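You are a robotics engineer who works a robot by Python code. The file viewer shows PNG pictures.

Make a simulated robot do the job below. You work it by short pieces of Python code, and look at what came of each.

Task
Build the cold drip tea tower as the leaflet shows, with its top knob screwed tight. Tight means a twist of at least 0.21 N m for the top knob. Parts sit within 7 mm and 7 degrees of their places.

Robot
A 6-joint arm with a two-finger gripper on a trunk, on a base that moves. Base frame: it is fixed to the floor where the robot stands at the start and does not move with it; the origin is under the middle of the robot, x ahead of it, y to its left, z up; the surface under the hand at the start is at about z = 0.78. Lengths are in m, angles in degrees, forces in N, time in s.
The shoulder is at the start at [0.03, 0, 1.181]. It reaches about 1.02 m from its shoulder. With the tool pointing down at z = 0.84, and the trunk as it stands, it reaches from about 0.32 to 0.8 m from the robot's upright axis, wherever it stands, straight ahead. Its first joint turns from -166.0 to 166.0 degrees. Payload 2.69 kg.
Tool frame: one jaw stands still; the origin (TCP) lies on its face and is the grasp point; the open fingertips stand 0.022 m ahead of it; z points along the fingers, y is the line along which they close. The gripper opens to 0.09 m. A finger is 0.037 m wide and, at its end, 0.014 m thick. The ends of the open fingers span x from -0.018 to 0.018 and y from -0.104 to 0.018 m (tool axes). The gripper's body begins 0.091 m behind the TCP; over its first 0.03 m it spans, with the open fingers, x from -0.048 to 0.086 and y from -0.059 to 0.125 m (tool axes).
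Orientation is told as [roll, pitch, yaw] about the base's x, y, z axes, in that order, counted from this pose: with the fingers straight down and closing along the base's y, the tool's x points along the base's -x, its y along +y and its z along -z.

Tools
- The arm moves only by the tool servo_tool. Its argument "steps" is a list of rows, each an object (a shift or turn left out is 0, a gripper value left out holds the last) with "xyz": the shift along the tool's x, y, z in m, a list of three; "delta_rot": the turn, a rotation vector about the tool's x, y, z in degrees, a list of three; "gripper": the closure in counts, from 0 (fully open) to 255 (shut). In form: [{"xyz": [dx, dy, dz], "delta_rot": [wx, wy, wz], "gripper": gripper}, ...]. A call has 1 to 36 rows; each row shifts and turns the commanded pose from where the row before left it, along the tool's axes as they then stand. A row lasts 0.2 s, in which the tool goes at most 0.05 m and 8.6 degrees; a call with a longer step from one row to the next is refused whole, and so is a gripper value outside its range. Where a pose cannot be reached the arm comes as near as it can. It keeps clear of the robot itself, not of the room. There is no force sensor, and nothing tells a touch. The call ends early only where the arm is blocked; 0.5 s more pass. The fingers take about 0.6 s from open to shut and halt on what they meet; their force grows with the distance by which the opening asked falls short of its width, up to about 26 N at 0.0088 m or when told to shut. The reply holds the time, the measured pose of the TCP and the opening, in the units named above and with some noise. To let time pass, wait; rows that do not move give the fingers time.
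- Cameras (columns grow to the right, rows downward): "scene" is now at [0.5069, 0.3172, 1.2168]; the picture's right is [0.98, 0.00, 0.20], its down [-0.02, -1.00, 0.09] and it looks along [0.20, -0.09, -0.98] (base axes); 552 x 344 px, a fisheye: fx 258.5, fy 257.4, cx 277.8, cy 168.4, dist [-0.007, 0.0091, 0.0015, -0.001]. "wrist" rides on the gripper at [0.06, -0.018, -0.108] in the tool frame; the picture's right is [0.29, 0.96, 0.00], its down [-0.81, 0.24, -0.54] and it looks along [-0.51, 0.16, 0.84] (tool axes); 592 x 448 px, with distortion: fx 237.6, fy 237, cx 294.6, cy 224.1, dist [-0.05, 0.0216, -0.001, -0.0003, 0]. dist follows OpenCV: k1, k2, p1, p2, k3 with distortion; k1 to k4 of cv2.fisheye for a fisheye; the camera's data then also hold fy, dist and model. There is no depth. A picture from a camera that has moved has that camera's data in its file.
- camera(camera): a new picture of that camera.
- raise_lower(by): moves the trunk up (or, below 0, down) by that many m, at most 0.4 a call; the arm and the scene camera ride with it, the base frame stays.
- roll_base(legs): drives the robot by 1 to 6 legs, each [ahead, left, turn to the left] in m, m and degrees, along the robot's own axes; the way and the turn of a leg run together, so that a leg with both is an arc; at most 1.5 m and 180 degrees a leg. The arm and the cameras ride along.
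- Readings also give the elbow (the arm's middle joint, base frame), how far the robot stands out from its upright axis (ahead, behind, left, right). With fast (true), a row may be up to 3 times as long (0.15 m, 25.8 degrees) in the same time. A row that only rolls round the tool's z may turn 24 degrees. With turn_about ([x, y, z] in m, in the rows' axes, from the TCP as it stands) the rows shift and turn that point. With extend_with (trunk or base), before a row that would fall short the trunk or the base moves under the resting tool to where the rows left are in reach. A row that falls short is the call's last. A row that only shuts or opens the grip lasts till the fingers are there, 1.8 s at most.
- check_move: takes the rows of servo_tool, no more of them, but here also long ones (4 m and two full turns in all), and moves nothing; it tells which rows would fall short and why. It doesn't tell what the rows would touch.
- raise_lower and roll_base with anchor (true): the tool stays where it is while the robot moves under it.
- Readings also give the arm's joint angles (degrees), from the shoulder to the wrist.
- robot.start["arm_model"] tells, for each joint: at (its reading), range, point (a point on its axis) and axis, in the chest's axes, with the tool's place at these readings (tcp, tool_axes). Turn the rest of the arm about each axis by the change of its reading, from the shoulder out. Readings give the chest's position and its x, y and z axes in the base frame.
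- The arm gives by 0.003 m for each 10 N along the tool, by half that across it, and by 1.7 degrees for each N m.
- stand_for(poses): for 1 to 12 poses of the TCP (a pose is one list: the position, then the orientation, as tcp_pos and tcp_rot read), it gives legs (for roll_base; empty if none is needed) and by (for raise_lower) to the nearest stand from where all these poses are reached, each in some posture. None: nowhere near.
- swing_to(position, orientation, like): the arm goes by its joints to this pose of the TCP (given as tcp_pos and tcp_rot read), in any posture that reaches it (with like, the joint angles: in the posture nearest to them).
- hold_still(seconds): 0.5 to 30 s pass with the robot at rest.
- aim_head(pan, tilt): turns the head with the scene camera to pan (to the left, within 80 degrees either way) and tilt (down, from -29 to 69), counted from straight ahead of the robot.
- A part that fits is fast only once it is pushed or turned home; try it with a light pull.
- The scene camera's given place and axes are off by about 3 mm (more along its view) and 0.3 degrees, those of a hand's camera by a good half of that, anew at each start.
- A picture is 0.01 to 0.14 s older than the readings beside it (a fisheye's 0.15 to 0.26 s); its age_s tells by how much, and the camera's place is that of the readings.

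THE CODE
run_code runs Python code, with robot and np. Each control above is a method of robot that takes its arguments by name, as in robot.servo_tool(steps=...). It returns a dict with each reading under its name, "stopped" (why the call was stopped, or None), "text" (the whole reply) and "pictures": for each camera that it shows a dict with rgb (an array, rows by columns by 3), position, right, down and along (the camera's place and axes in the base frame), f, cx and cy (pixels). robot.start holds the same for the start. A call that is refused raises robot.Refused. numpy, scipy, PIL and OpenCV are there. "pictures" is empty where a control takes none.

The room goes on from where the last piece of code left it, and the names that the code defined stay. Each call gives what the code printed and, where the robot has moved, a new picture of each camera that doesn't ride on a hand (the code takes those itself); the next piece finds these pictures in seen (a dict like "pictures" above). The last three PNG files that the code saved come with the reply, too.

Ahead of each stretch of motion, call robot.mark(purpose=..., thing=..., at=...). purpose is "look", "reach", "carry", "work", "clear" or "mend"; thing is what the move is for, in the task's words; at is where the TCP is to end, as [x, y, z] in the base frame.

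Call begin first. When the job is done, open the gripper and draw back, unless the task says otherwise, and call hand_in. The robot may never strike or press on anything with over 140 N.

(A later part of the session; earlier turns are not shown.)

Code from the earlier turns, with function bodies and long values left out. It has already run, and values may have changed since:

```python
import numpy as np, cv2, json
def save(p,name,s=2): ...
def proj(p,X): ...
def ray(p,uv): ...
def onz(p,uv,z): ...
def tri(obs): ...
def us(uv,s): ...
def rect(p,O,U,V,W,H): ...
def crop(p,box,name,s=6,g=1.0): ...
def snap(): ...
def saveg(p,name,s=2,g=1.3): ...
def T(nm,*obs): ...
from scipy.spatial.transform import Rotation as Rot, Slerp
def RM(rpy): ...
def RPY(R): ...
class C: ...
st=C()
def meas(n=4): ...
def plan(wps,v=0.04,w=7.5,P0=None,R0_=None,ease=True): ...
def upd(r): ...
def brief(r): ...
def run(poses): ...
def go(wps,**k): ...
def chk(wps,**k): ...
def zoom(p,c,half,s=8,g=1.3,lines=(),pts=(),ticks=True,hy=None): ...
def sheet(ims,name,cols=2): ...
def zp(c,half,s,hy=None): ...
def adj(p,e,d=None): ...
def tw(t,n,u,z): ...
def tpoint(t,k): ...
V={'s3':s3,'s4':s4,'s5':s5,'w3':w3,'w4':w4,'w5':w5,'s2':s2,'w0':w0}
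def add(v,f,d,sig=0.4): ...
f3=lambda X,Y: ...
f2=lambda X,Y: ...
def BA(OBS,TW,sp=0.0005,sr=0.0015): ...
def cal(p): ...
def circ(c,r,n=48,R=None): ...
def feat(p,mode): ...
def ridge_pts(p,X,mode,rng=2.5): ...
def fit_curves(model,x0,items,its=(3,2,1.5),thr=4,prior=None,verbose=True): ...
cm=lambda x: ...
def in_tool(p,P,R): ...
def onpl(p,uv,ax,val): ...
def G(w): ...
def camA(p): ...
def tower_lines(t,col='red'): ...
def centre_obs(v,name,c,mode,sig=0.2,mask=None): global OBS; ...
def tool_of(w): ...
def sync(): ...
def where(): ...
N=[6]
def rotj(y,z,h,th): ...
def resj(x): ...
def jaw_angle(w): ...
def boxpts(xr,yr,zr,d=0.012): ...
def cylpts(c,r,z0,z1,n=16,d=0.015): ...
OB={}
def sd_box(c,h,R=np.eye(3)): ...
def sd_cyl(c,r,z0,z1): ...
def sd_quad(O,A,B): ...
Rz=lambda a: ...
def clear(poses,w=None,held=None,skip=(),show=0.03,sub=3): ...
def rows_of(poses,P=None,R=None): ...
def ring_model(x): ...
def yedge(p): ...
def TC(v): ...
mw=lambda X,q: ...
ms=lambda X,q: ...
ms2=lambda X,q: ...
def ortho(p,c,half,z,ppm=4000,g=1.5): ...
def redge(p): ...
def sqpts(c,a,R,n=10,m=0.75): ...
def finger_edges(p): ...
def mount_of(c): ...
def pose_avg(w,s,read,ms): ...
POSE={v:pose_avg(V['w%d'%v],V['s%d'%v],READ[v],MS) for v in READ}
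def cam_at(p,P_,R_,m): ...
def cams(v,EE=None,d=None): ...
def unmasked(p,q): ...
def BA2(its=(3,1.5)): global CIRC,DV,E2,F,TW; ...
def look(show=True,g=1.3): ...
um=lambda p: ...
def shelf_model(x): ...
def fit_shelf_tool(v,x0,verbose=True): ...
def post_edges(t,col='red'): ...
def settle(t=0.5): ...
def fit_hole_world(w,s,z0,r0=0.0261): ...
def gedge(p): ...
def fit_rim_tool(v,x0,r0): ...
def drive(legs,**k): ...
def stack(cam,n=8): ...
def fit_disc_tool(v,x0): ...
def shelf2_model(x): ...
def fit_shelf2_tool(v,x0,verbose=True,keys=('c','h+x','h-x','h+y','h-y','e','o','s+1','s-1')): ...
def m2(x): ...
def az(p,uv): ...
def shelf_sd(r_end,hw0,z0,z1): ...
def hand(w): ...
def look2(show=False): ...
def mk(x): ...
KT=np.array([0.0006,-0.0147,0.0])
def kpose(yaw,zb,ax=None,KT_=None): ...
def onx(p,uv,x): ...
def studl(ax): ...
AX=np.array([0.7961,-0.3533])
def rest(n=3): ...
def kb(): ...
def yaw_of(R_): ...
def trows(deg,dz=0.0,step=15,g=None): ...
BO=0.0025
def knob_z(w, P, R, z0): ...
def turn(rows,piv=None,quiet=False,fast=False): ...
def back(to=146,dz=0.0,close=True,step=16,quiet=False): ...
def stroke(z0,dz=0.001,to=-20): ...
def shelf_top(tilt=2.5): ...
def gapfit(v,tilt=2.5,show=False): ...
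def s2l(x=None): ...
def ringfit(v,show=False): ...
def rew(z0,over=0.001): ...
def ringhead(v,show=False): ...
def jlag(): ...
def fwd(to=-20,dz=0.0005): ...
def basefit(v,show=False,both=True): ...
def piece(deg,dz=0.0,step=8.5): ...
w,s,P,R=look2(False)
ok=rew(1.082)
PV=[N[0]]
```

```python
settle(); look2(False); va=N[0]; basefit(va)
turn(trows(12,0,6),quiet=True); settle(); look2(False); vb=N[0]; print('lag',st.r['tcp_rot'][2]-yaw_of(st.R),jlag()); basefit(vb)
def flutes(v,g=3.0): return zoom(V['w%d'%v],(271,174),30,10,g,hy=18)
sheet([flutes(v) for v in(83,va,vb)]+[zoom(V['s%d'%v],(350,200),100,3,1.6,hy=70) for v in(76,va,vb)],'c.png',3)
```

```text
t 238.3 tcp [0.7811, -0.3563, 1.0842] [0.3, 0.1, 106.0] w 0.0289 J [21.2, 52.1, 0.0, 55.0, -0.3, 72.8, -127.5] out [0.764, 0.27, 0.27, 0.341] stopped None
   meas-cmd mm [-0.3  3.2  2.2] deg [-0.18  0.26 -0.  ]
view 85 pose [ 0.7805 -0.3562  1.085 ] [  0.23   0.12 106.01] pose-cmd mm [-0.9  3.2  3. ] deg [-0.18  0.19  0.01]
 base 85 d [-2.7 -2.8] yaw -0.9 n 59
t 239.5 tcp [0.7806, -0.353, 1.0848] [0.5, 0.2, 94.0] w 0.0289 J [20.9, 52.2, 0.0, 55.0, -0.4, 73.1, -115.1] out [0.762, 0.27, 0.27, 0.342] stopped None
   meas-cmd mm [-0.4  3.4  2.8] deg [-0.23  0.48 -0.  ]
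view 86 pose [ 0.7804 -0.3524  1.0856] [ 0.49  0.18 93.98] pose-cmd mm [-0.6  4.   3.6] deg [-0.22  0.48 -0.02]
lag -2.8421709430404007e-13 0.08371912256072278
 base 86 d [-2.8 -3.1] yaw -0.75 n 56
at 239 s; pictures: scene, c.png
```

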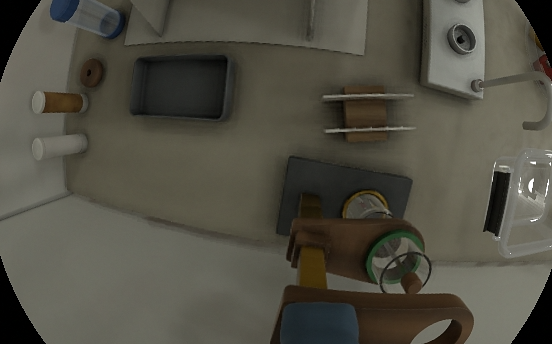

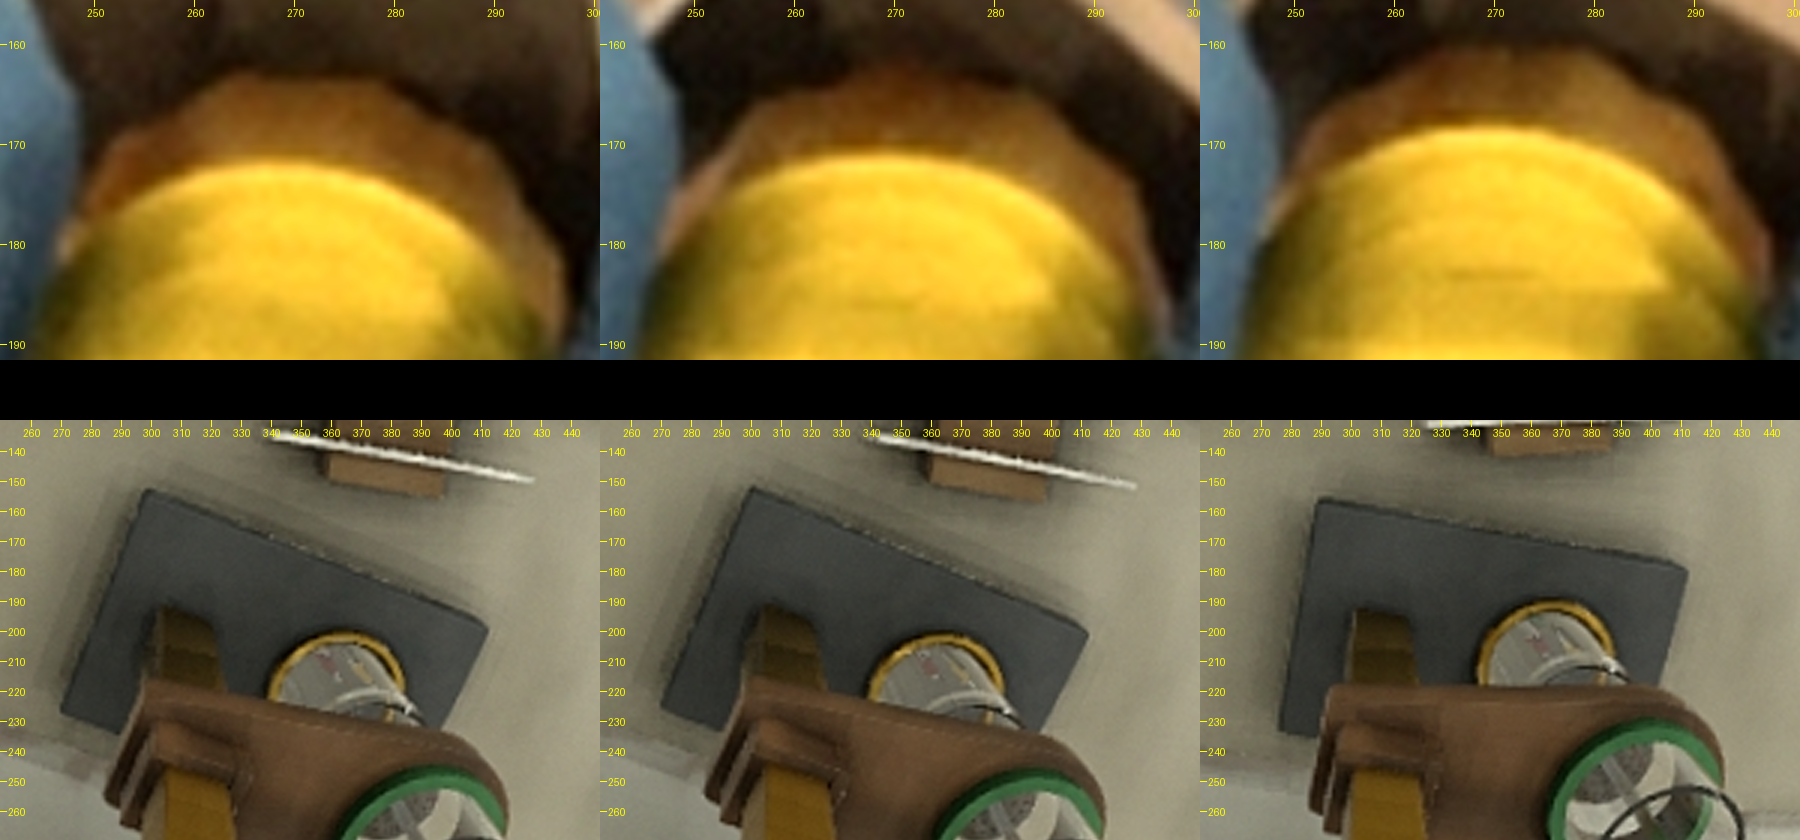

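```python
def lagnow(tag=''):
    w_,s_,P_,R_=look2(False); l=Rot.from_matrix(R_@st.R.T).as_rotvec(degrees=True)[2]
    print('  >>',tag,'yaw cmd',round(yaw_of(st.R),1),'lag',round(l,2),'J7',st.r['joint angles'][6],'w',st.w,'z',round(P_[2],4),'t',st.r['t']); return l
turn([{'gripper':142}],quiet=True); lagnow('opened')
turn([{'xyz':[0,BO,0]}]+trows(-24,0.0025,8.5)+[{'xyz':[0,-BO-0.001,0.002]}],KT-[0,BO,0]); lagnow('deep, open')
sheet([zoom(V['w%d'%N[0]],(265,190),65,7,1.8)],'c.png',1)
```

```text
view 87 pose [ 0.7799 -0.3531  1.0837] [ 0.4   0.03 93.49] pose-cmd mm [-1.   3.3  1.7] deg [-0.05  0.4  -0.51]
  >> opened yaw cmd 94.0 lag -0.51 J7 -114.8 w 0.0395 z 1.0837 t 240.1
t 241.5 tcp [0.7817, -0.3605, 1.0816] [0.3, 0.1, 117.8] w 0.0395 J [21.3, 52.9, 0.0, 54.0, -0.4, 73.0, -139.3] out [0.771, 0.27, 0.27, 0.363] stopped None
   meas-cmd mm [-1.6  1.4  4.1] deg [-0.23  0.22 -0.2 ]
   knob [ 0.7949 -0.3543  1.052 ]
view 88 pose [ 0.7818 -0.3602  1.082 ] [  0.38   0.13 117.78] pose-cmd mm [-1.5  1.7  4.5] deg [-0.29  0.28 -0.22]
  >> deep, open yaw cmd 118.0 lag -0.22 J7 -139.3 w 0.0395 z 1.082 t 241.5
at 242 s; pictures: scene, c.png
```

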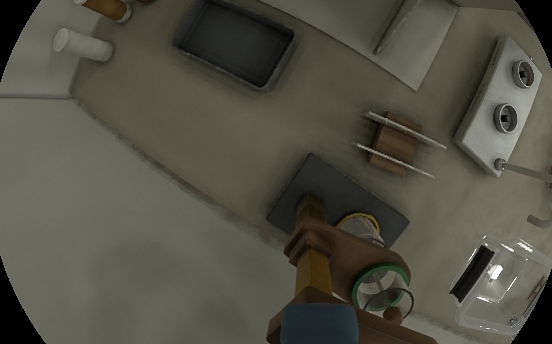

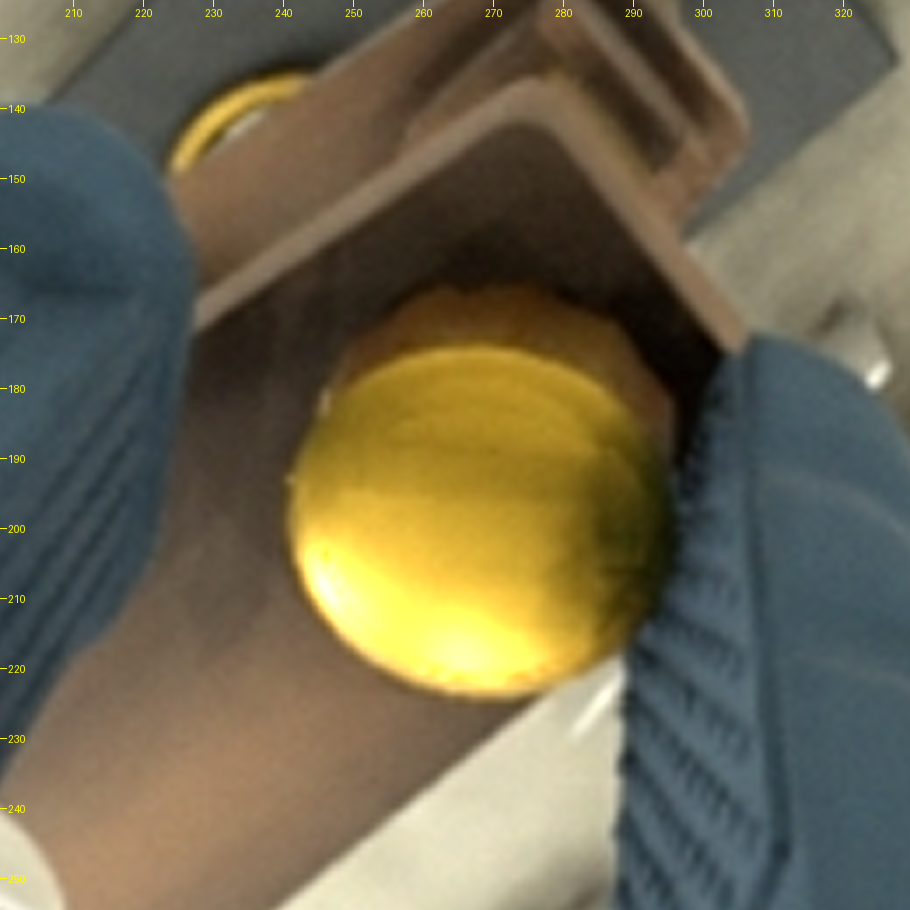

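```python
turn([{'xyz':[0,0,-0.003]},{'gripper':255},{'xyz':[0,0.001,0]}],quiet=True); lagnow('closed'); v0=N[0]
VV=[v0]
for d in(5,8):
    turn(trows(d,0,4),quiet=True); lagnow('turned %d'%d); VV.append(N[0]); basefit(N[0],both=False)
sheet([flutes(v) for v in VV],'c.png',3)
```

```text
view 89 pose [ 0.7818 -0.3601  1.0818] [  0.58  -0.01 117.92] pose-cmd mm [-0.6  2.3  1.3] deg [-0.27  0.52 -0.08]
  >> closed yaw cmd 118.0 lag -0.08 J7 -139.5 w 0.029 z 1.0818 t 242.7
view 90 pose [ 0.782  -0.3591  1.0823] [  0.57  -0.03 113.16] pose-cmd mm [0.  2.1 1.8] deg [-0.2   0.53  0.16]
  >> turned 5 yaw cmd 113.0 lag 0.16 J7 -134.7 w 0.029 z 1.0823 t 243.4
 base 90 d [ 0.  -3.6] yaw -1.54 n 28
view 91 pose [ 0.7812 -0.3576  1.0818] [  0.53  -0.14 105.48] pose-cmd mm [-0.1  1.7  1.3] deg [-0.    0.55  0.48]
  >> turned 8 yaw cmd 105.0 lag 0.48 J7 -127.0 w 0.029 z 1.0818 t 244.0
 base 91 d [-1.7 -4. ] yaw -2.35 n 19
at 244 s; pictures: scene, c.png
```

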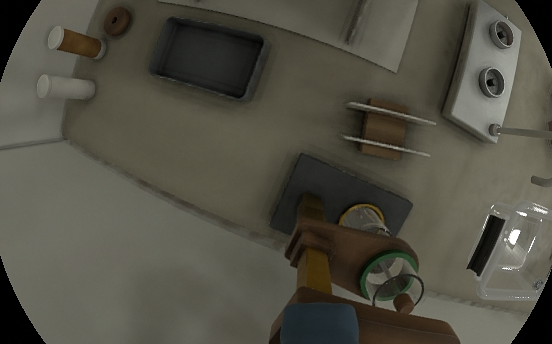

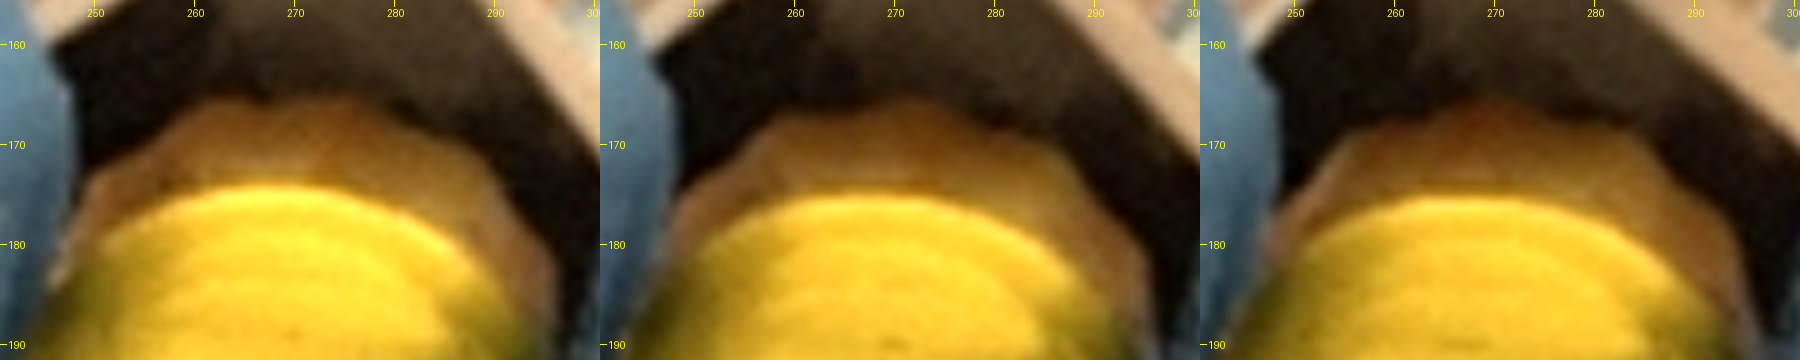

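```python
settle(); lagnow('loaded'); va=N[0]
robot.mark(purpose='clear',thing='top knob',at=[0.775,-0.35,1.13])
turn([{'gripper':130}],quiet=True); settle(); lagnow('opened'); vb=N[0]
def relrot(pa,pb,mask):
    ga=cv2.cvtColor(pa['rgb'],cv2.COLOR_RGB2GRAY); gb=cv2.cvtColor(pb['rgb'],cv2.COLOR_RGB2GRAY)
    pts=cv2.goodFeaturesToTrack(ga,300,0.01,6,mask=mask); p2,stt,_=cv2.calcOpticalFlowPyrLK(ga,gb,pts,None,winSize=(15,15))
    A=np.array([ray(pa,q[0]) for q in pts[stt[:,0]==1]]); pb2=dict(pb); 
    for k in('right','down','along'): pb2[k]=pa[k]
    B=np.array([ray(pb2,q[0]) for q in p2[stt[:,0]==1]]); wgt=np.ones(len(A))
    for i in range(5):
        r,_=Rot.align_vectors(A,B,wgt); e=np.linalg.norm(A-r.apply(B),axis=1); wgt=1/(1+(e/0.001)**2)
    return np.round(r.as_rotvec(degrees=True),2),len(A),np.round(np.median(e)*250,2)
ms=np.zeros((344,552),np.uint8); ms[5:150,40:520]=255; ms[150:300,430:530]=255
print('85/86->87',relrot(V['s86'],V['s87'],ms)); print('now',relrot(V['s%d'%va],V['s%d'%vb],ms))
mw=np.zeros((448,592),np.uint8); mw[5:120,330:585]=255; mw[120:330,400:585]=255
print('wrist 86->87',relrot(V['w86'],V['w87'],mw)); print('wrist now',relrot(V['w%d'%va],V['w%d'%vb],mw))
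```

```text
t 244.5 tcp [0.7805, -0.3581, 1.0821] [0.6, -0.3, 105.3] w 0.0284 J [21.2, 52.7, 0.0, 54.4, -0.2, 73.2, -126.8] out [0.765, 0.27, 0.27, 0.341] stopped None
   meas-cmd mm [-0.8  1.1  1.6] deg [0.13 0.66 0.3 ]
view 92 pose [ 0.7812 -0.3575  1.0818] [  0.58  -0.18 105.29] pose-cmd mm [-0.1  1.8  1.3] deg [0.02 0.6  0.29]
  >> loaded yaw cmd 105.0 lag 0.29 J7 -126.8 w 0.0284 z 1.0818 t 244.5
t 245.6 tcp [0.7797, -0.3559, 1.0829] [0.2, 0.3, 104.8] w 0.0434 J [21.2, 52.1, 0.0, 55.4, -0.3, 72.2, -126.2] out [0.764, 0.27, 0.27, 0.34] stopped None
   meas-cmd mm [-1.6  3.3  2.4] deg [-0.34  0.12 -0.2 ]
view 93 pose [ 0.7802 -0.3561  1.083 ] [  0.17   0.26 104.76] pose-cmd mm [-1.1  3.2  2.5] deg [-0.3   0.1  -0.24]
  >> opened yaw cmd 105.0 lag -0.24 J7 -126.2 w 0.0434 z 1.083 t 245.6
85/86->87 (array([-0.03, -0.18, -0.5 ]), 108, np.float64(0.82))
now (array([-0.1 , -0.25, -0.59]), 92, np.float64(0.37))
wrist 86->87 (array([-0.07, -0.17, -0.39]), 21, np.float64(0.52))
wrist now (array([-0.2 , -0.22, -0.58]), 268, np.float64(0.8))
at 246 s; pictures: scene
```

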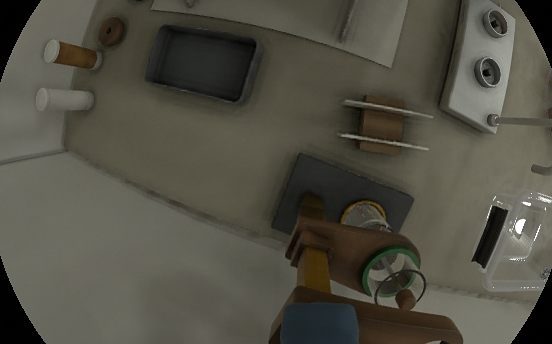

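```python
Tc=np.array([0.842,0.298,0.835])
def findviews(X,minc=0.45,m=15):
    cand=[]
    for v in sorted(POSE.keys()):
        try: w_,s_,P_,R_=cams(v)
        except Exception as e: continue
        for nm,p in (('w',w_),('s',s_)):
            d=X-p['position']; dist=np.linalg.norm(d)
            if d@p['along']/dist<minc: continue
            q=proj(p,X)[0]; H,W=p['rgb'].shape[:2]
            if m<q[0]<W-m and m<q[1]<H-m: cand.append((dist,v,nm,q,np.degrees(np.arcsin(-d[2]/dist))))
    cand.sort(key=lambda c:c[0]); return cand
def showviews(X,size,n=12,cols=4,px=230,lines=(),g=1.4,sel=None):
    ims=[]
    for dist,v,nm,q,el in findviews(X)[:n] if sel is None else [c for c in findviews(X) if (c[1],c[2]) in sel]:
        print(v,nm,round(dist,3),np.round(q),round(el))
        p=cams(v)[0 if nm=='w' else 1]; half=int(size/dist*250)+1; sc=max(1,int(px/half))
        ims.append(zoom(p,q,half,sc,g,lines))
    sheet(ims,'c.png',cols)
showviews(Tc,0.085)
```

```text
38 s 0.385 [228. 124.] 81
42 s 0.416 [238.  38.] 68
38 w 0.449 [328. 188.] 65
42 w 0.511 [389. 212.] 54
31 w 0.592 [ 92. 187.] 44
31 s 0.61 [300. 325.] 39
30 w 0.645 [560. 275.] 28
28 w 0.645 [568. 280.] 27
36 w 0.658 [542. 308.] 25
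45 s 0.691 [461. 203.] 27
37 w 0.701 [512. 241.] 36
44 s 0.701 [455. 201.] 28
at 246 s; pictures: c.png
```

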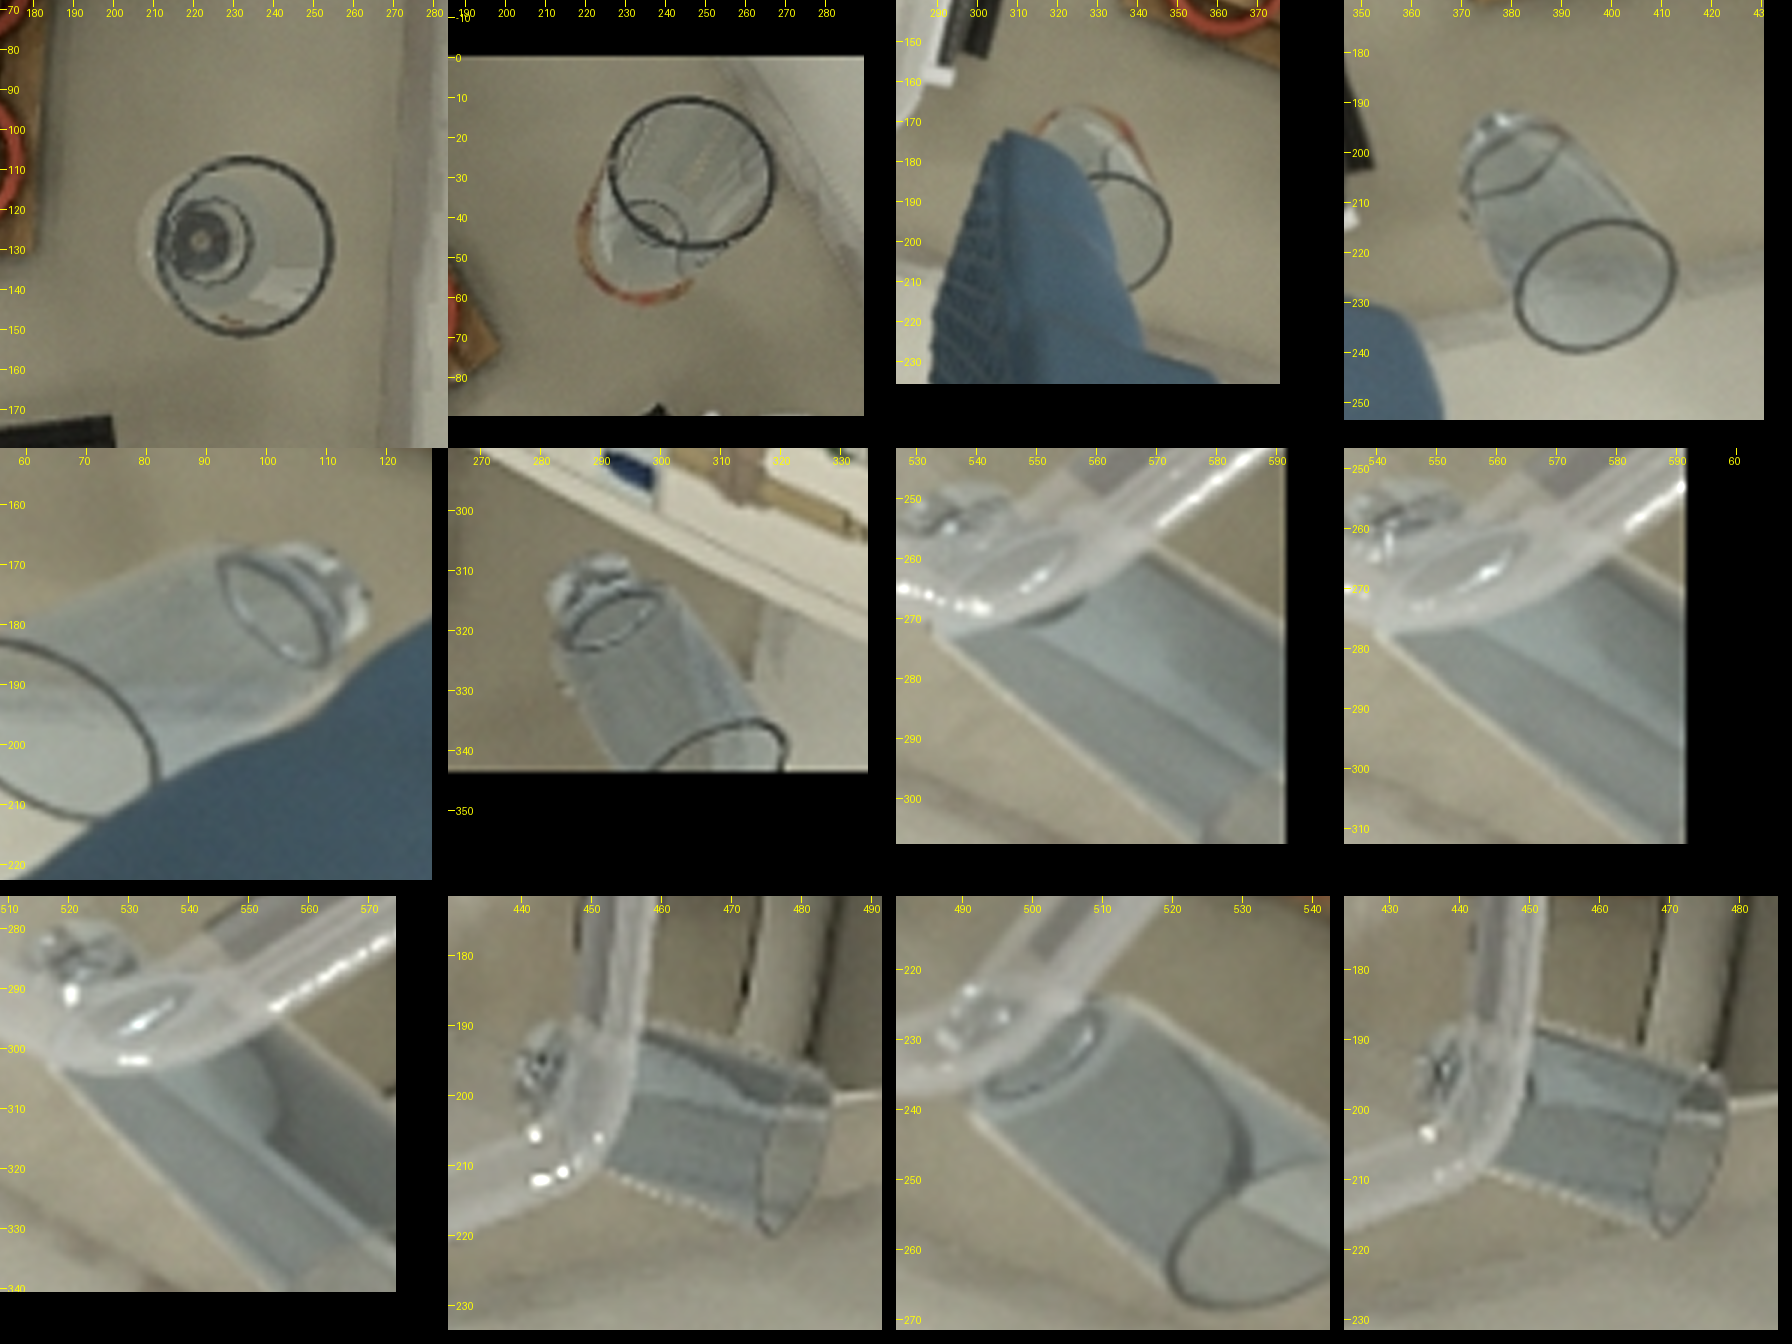

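```python
def mt(x): return {'rim':circ(x[:3],x[3],60),'in':circ([x[0],x[1],x[4]],x[5],48)}
pv=[cams(38)[1],cams(42)[1],cams(42)[0],cams(38)[0],cams(31)[0],cams(31)[1],cams(45)[1]]
xt,_=fit_curves(mt,[0.842,0.298,0.885,0.028,0.808,0.018],[(p,'rim','dark') for p in pv]+[(p,'in','dark') for p in pv[:3]+pv[4:6]],its=(6,4,2.5,1.5),thr=3)
L=[(mt(xt)['rim'],(255,0,0)),(mt(xt)['in'],(0,255,0)),(circ([xt[0],xt[1],0.7815],0.017),(0,255,255))]
showviews(Tc,0.085,lines=L,cols=4,sel=[(38,'s'),(42,'s'),(38,'w'),(42,'w'),(31,'w'),(31,'s'),(45,'s'),(37,'w')])
print(st.r['robot x, y, heading'])
r=robot.stand_for(poses=[[0.813,0.298,0.87,0,0,90],[0.813,0.298,1.0,0,0,90]]); print(r['text'])
```

```text
fit [0.8386 0.2932 0.8927 0.0275 0.7954 0.019 ] med|r| 0.39 n [61, 61, 61, 28, 61, 21, 49, 40, 13, 17, 39, 40]
38 s 0.385 [228. 124.] 81
42 s 0.416 [238.  38.] 68
38 w 0.449 [328. 188.] 65
42 w 0.511 [389. 212.] 54
31 w 0.592 [ 92. 187.] 44
31 s 0.61 [300. 325.] 39
45 s 0.691 [461. 203.] 27
37 w 0.701 [512. 241.] 36
[0.082, -0.0905, -0.4]
legs: [[0.075, 0.3, 0.0]]
by: 0.1
at 246 s; pictures: scene, c.png
```

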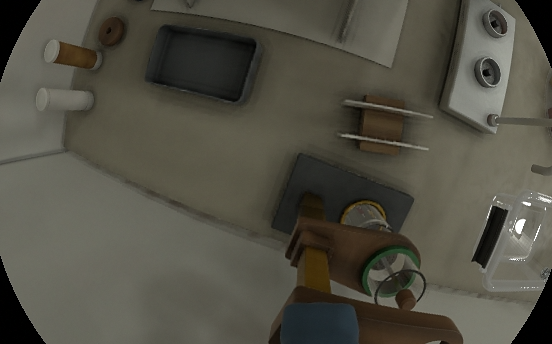

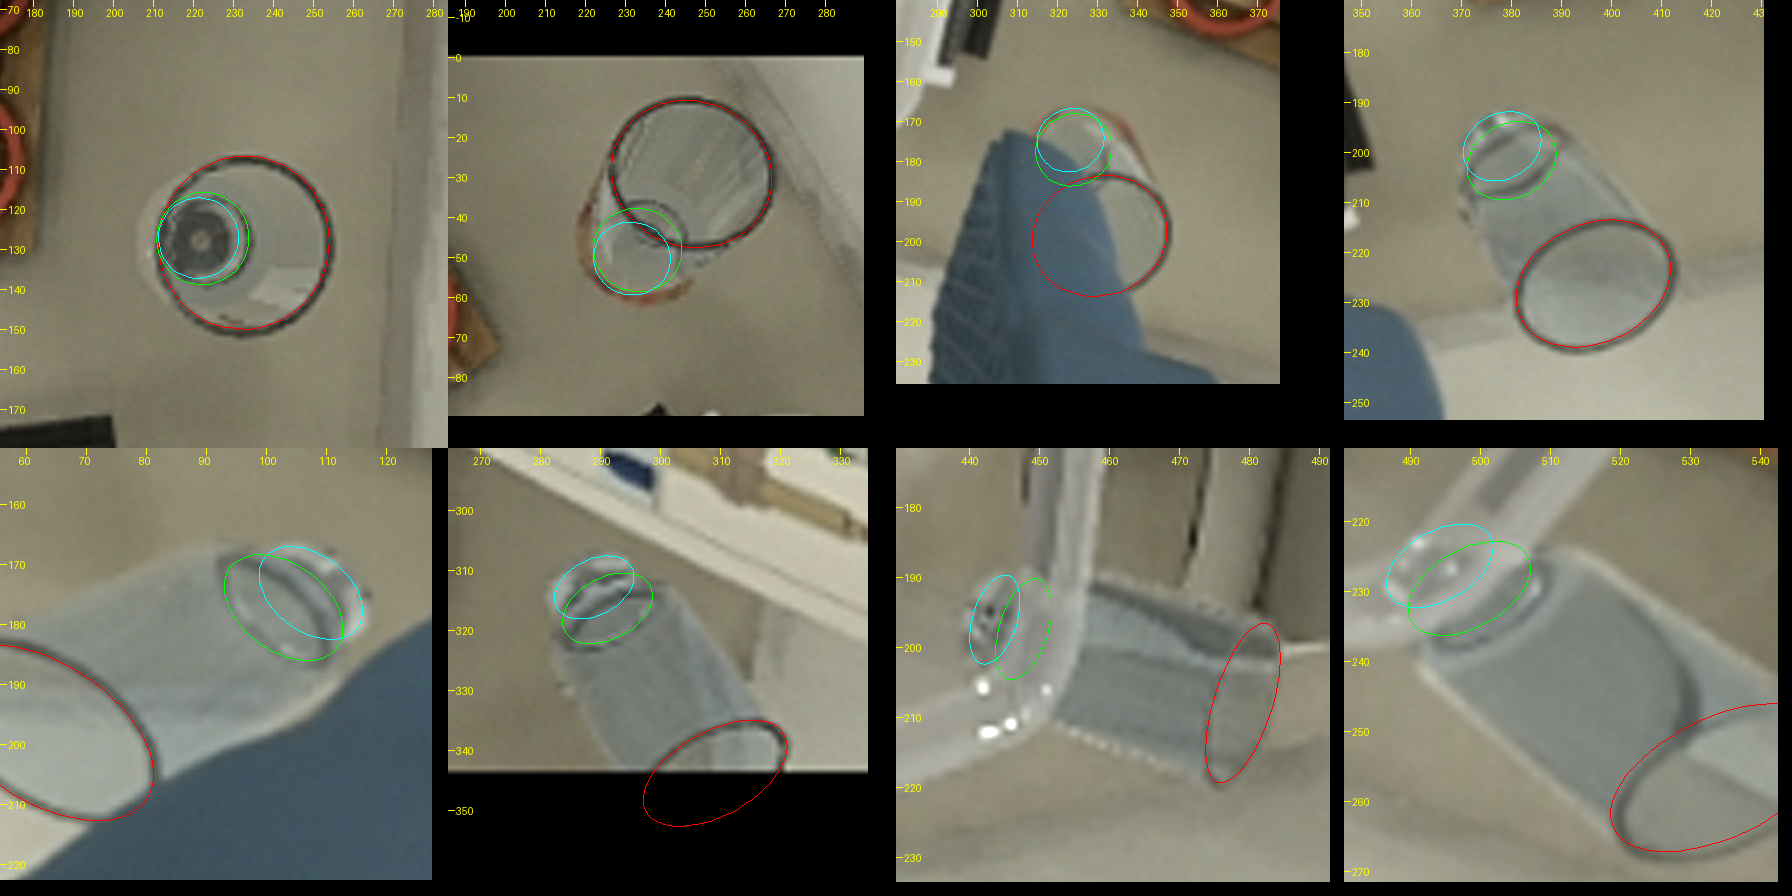

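```python
TK=np.array([0.8386,0.2932]); 
OB['tank']=sd_cyl(TK,0.029,0.78,0.893)
OB['knob']=sd_cyl(AX-[0.001,0.001],0.015,1.056,1.078)
Rt=RM([0,0,105]); Pt=np.r_[TK,0.872]+Rt[:,1]*0.0295
wps=[(st.P+st.R[:,1]*0.003+[0,0,0.012],None,None,0.013),(st.P+st.R[:,1]*0.004+[0,0.005,0.045],None,None,0.035),([0.765,-0.25,1.13],Rt,None,0.048),([0.77,0.15,1.06],Rt,G(0.075),0.048),(Pt+Rt[:,1]*0.006+[0,-0.01,0.12],Rt,None,0.048),(Pt+Rt[:,1]*0.006+[0,0,0.07],Rt,None,0.03),(Pt,Rt,None,0.03)]
chk(wps); clear(plan(wps))
```

```text
would fall short: row 18, 20, 23 (row 18: the arm is stretched; short by 0.006 m and 0.0 degrees; no clear posture reaches the last pose from here; it does with the base 0.1 m ahead and 0.0 to the left; it does with the tool turned by [8.0, -29.0, 0.0] degrees about the base axes; with extend_with the robot looks for a place from which the rows are in reach)
23 rows; clear mm: [('fixed/tank', 0, 22), ('fixed/knob', 1, 0), ('moving/shelf2', 5, 0), ('fixed/shelf2', 6, 0), ('moving/tank', 9, 22), ('fixed/post3', 10, 0), ('moving/knob', 15, 0), ('moving/post3', 21, 0), ('fixed/post2', 22, 0), ('moving/post2', 28, 0)]
at 246 s; pictures: scene
```

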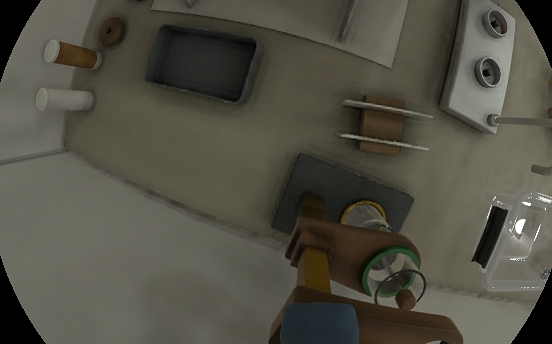

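```python
robot.mark(purpose='clear',thing='top knob',at=[0.77,-0.33,1.135])
go([(st.P+st.R[:,1]*0.003+[0,0,0.010],None,None,0.011),(st.P+st.R[:,1]*0.004+[0,0.002,0.035],None,None,0.025),([0.772,-0.335,1.135],None,None,0.035)])
robot.mark(purpose='reach',thing='tank',at=[float(v) for v in Pt])
drive([[0,0.11,0]])
wps=[([0.775,0.15,1.05],Rt,G(0.076),0.048),(Pt+Rt[:,1]*0.005+[0,-0.012,0.115],Rt,None,0.048),(Pt+Rt[:,1]*0.005+[0,0,0.072],Rt,None,0.025)]
r=chk(wps+[(Pt,Rt,None)]); ps=plan(wps); clear(ps)
if 'every row' in r['text']:
    run(ps); settle(); w,s,P,R=look2(True)
```

```text
t 247.0 tcp [0.7719, -0.3336, 1.1365] [0.2, 0.4, 104.7] w 0.0434 J [19.7, 46.9, 0.0, 56.9, -0.3, 76.0, -124.7] out [0.755, 0.27, 0.27, 0.316] stopped None
   meas-cmd mm [-0.1  1.4  1.5] deg [-0.44  0.09 -0.3 ]
[0.0858, 0.019, -0.5] None
t 248.6 tcp [0.772, -0.222, 1.1377] [0.2, 0.0, 104.7] w 0.0434 J [19.7, 47.0, 0.0, 56.7, -0.2, 76.1, -124.7] out [0.755, 0.27, 0.27, 0.315] stopped None
   meas-cmd mm [0. 0. 0.] deg [0. 0. 0.]
every row is in reach
13 rows; clear mm: [('fixed/tank', 30, 12)]
t 251.6 tcp [0.8069, 0.2877, 0.9418] [0.0, 0.4, 105.1] w 0.0757 J [-21.8, 65.3, 0.0, 51.1, -0.4, 63.4, -83.5] out [0.815, 0.27, 0.329, 0.27] stopped None
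   meas-cmd mm [ 1.6  3.4 -2.2] deg [-0.39 -0.1   0.1 ]
t 252.1 tcp [0.8047, 0.2876, 0.9406] [0.0, 0.3, 105.2] w 0.0757 J [-21.8, 65.2, 0.0, 51.4, -0.4, 63.2, -83.5] out [0.814, 0.27, 0.329, 0.27] stopped None
   meas-cmd mm [-0.6  3.3 -3.4] deg [-0.29 -0.08  0.2 ]
view 94 pose [0.8053 0.2878 0.9412] [ -0.02   0.32 105.1 ] pose-cmd mm [-0.   3.6 -2.8] deg [-0.3 -0.1  0.1]
at 252 s; pictures: scene, a.png, b.png
```

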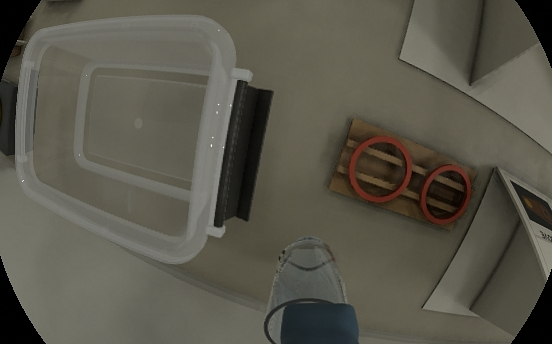

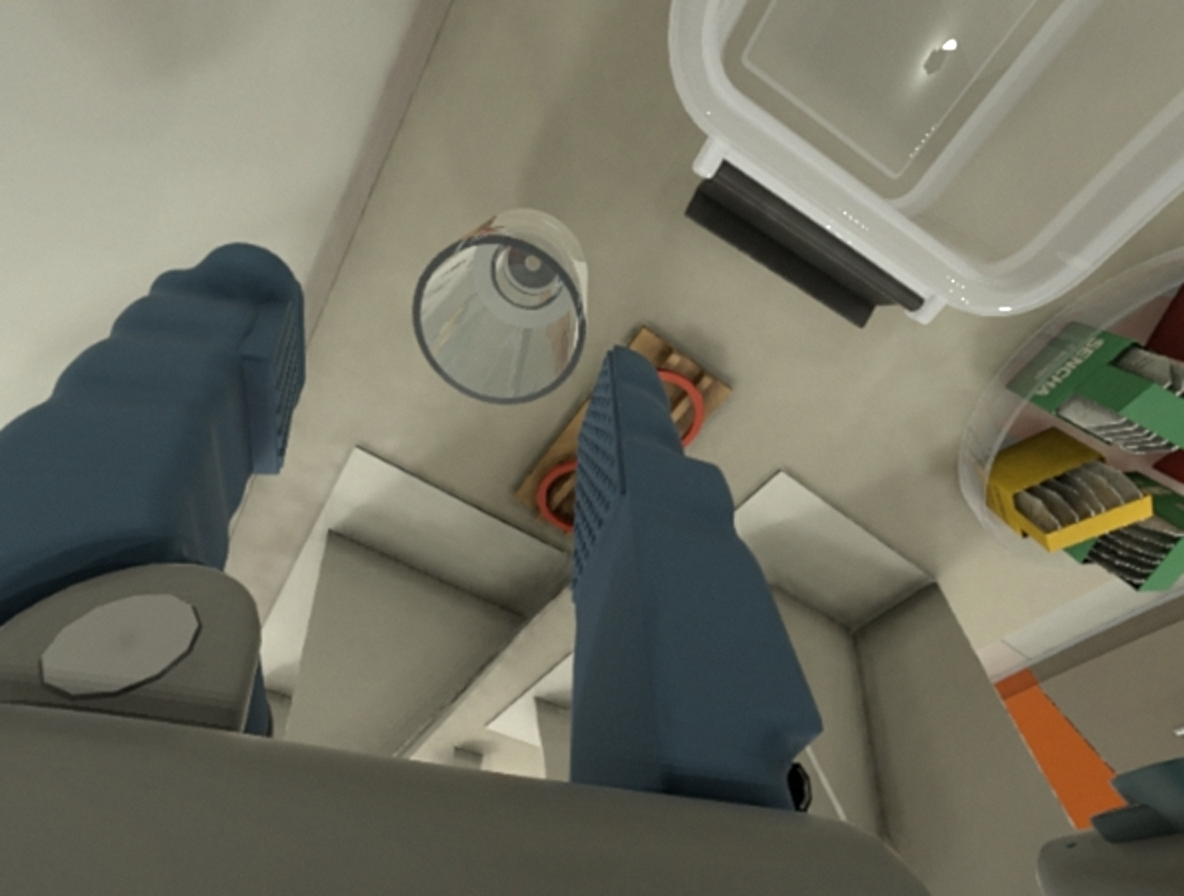

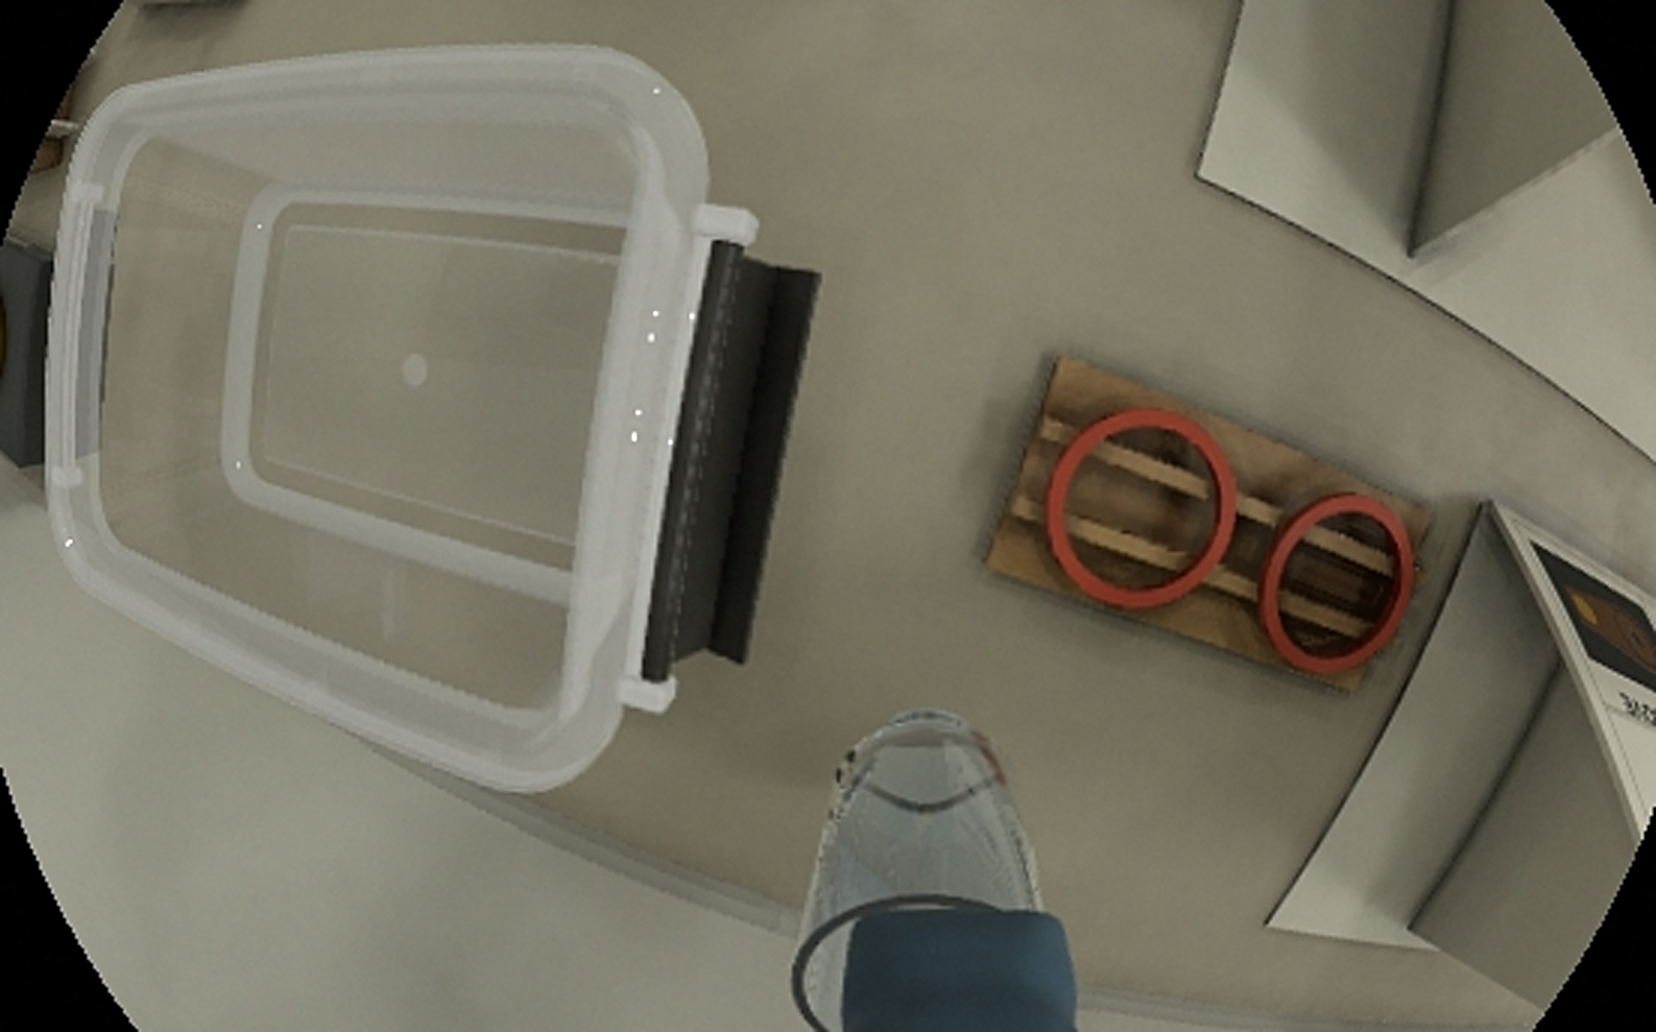

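```python
def mr(x): return {'rim':circ(x[:3],x[3],72)}
vis=lambda X,q:(q[:,1]<302)|(q[:,0]<278)
xr,_=fit_curves(mr,[0.8386,0.2932,0.8927,0.0275],[(w,'rim','dark'),(s,'rim','dark',vis)],its=(5,3,1.5))
print('tool',R.T@(xr[:3]-P))
L=[(mr(xr)['rim'],(255,0,0)),(circ([xr[0],xr[1],0.805],0.0285),(0,255,0)),(circ([xr[0],xr[1],0.7815],0.0175),(0,255,255)),([[xr[0],xr[1],0.785]],(255,255,0))]
sheet([zoom(w,(252,152),58,7,1.4,L),zoom(s,(308,285),58,7,1.4,L)],'c.png')
```

```text
fit [0.8378 0.2932 0.8923 0.0282] med|r| 0.2 n [61, 20]
tool [ 0.003  -0.0328  0.049 ]
at 252 s; pictures: c.png
```

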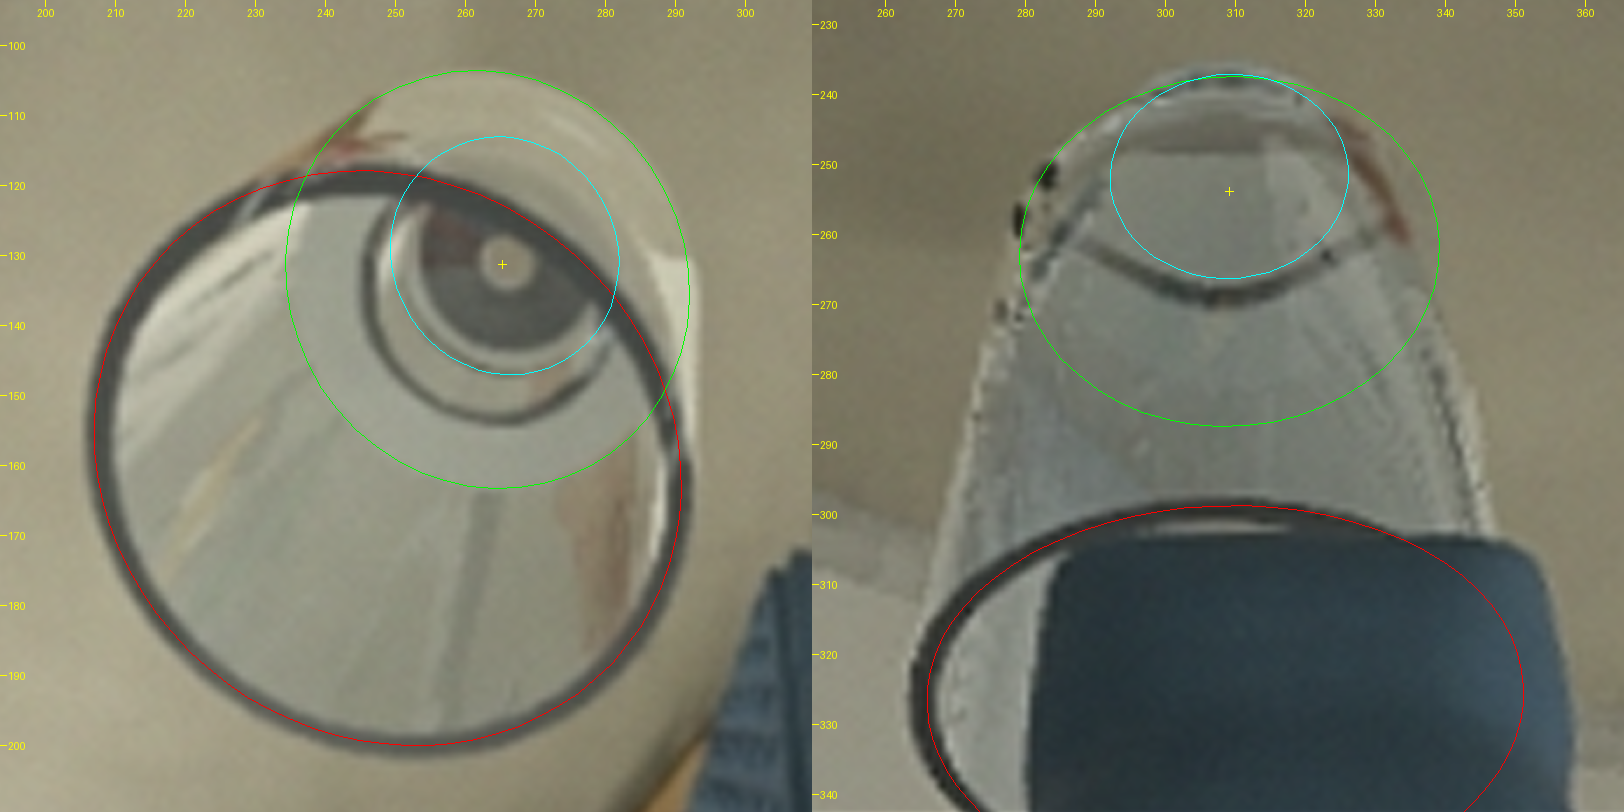

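```python
TK=xr[:2].copy(); off=P-st.P; off=np.array([0,0.0025,-0.002])
Pt=np.r_[TK,0.880]+Rt[:,1]*0.0307
go([(Pt-off+Rt[:,1]*0.0015+[0,0,0.02],Rt,None,0.022),(Pt-off,Rt,None,0.011)]); settle()
w,s,P,R=look2(False); wt=in_tool(w,P,R)
xr2,_=fit_curves(mr,xr,[(w,'rim','dark',lambda X,q:(q[:,0]<285))],its=(5,3,1.5),prior=lambda x:np.array([(x[3]-0.028)*20000,(x[2]-0.8923)*3000]))
print('tool',R.T@(xr2[:3]-P))
sheet([zoom(w,(235,200),90,5,1.4,[(mr(xr2)['rim'],(255,0,0))])],'c.png',1)
```

```text
t 253.4 tcp [0.8089, 0.2832, 0.8795] [-0.1, 0.3, 105.1] w 0.0757 J [-21.5, 70.8, 0.0, 49.8, -0.4, 59.2, -83.8] out [0.817, 0.27, 0.326, 0.27] stopped None
   meas-cmd mm [ 0.7  0.4 -2.5] deg [-0.26 -0.17  0.1 ]
t 253.9 tcp [0.8084, 0.2855, 0.88] [0.0, 0.3, 105.2] w 0.0757 J [-21.5, 70.9, 0.0, 49.5, -0.4, 59.4, -83.8] out [0.817, 0.27, 0.326, 0.27] stopped None
   meas-cmd mm [ 0.2  2.7 -2. ] deg [-0.29 -0.08  0.2 ]
view 95 pose [0.8084 0.2852 0.8798] [ -0.02   0.33 105.09] pose-cmd mm [ 0.2  2.4 -2.2] deg [-0.32 -0.1   0.09]
fit [0.8377 0.2949 0.8923 0.0273] med|r| 0.09 n [50]
tool [-0.0017 -0.0308 -0.0125]
at 254 s; pictures: scene, c.png
```

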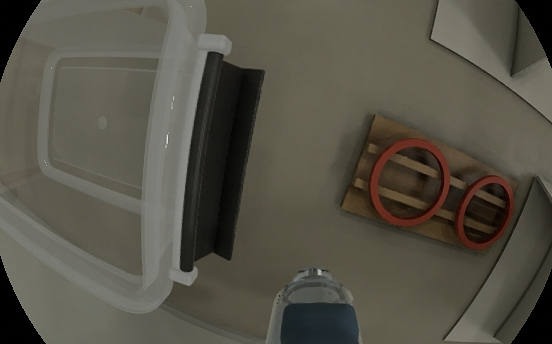

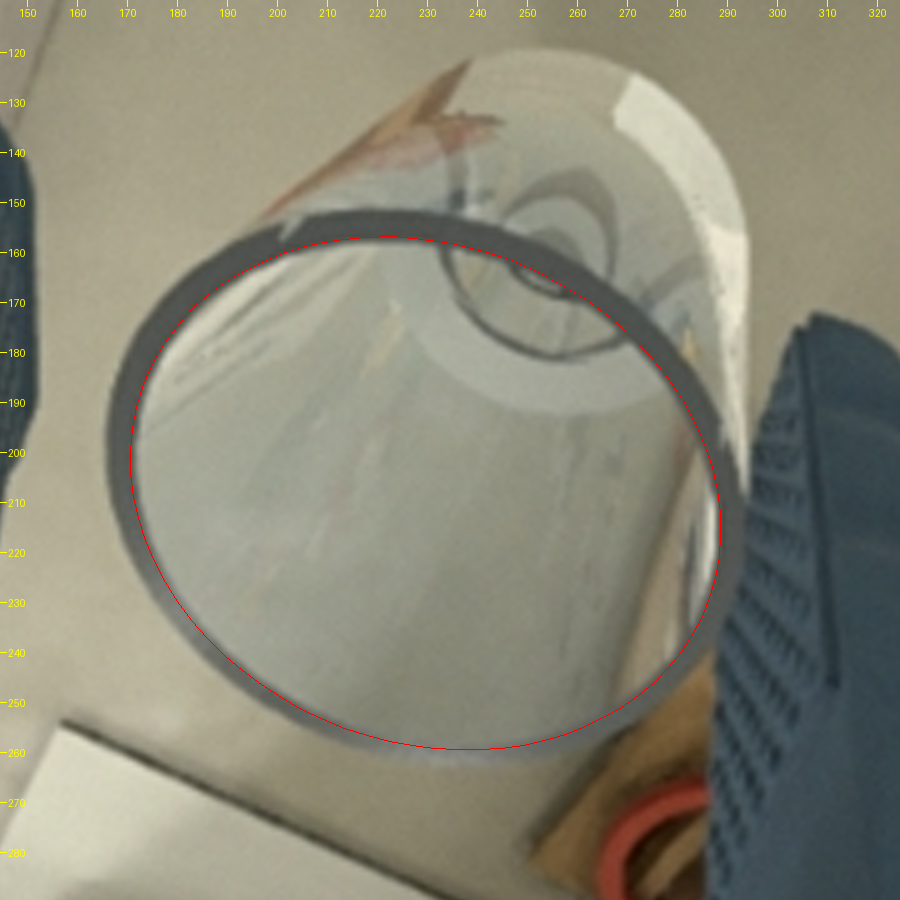

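```python
go([(st.P-Rt[:,1]*0.0005,None,G(0.062)),(None,None,255)])
w,s,P,R=look2(False); wa=w; sa=s; va=N[0]
robot.mark(purpose='carry',thing='tank',at=[0.776,-0.277,1.136])
go([(st.P+[0,0,0.02],None,None,0.01)]); settle()
w,s,P,R=look2(False)
sheet([zoom(wa,(235,190),85,5,1.4),zoom(w,(235,190),85,5,1.4),zoom(sa,(315,295),50,8,1.6,hy=35),zoom(s,(315,295),50,8,1.6,hy=35)],'c.png',2)
```

```text
t 255.1 tcp [0.8087, 0.2861, 0.8794] [0.0, 0.3, 105.2] w 0.0611 J [-21.4, 71.1, 0.0, 49.1, -0.4, 59.5, -83.9] out [0.805, 0.27, 0.326, 0.27] stopped None
   meas-cmd mm [ 0.   3.2 -2.6] deg [-0.29 -0.08  0.2 ]
view 96 pose [0.8091 0.2854 0.8797] [ -0.01   0.31 105.11] pose-cmd mm [ 0.4  2.5 -2.3] deg [-0.3  -0.09  0.11]
t 256.6 tcp [0.8089, 0.2817, 0.898] [0.3, 0.4, 105.0] w 0.0611 J [-21.3, 69.2, 0.0, 49.9, -0.4, 60.9, -84.0] out [0.805, 0.27, 0.323, 0.27] stopped None
   meas-cmd mm [ 0.2 -1.2 -4. ] deg [-0.46  0.19 -0.  ]
t 257.1 tcp [0.8089, 0.2819, 0.898] [0.3, 0.4, 105.1] w 0.0611 J [-21.3, 69.2, 0.0, 49.8, -0.4, 60.9, -84.0] out [0.805, 0.27, 0.324, 0.27] stopped None
   meas-cmd mm [ 0.2 -1.  -4. ] deg [-0.46  0.19  0.1 ]
view 97 pose [0.8091 0.282  0.8988] [  0.22   0.44 105.1 ] pose-cmd mm [ 0.4 -1.  -3.2] deg [-0.48  0.1   0.1 ]
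at 257 s; pictures: scene, c.png
```

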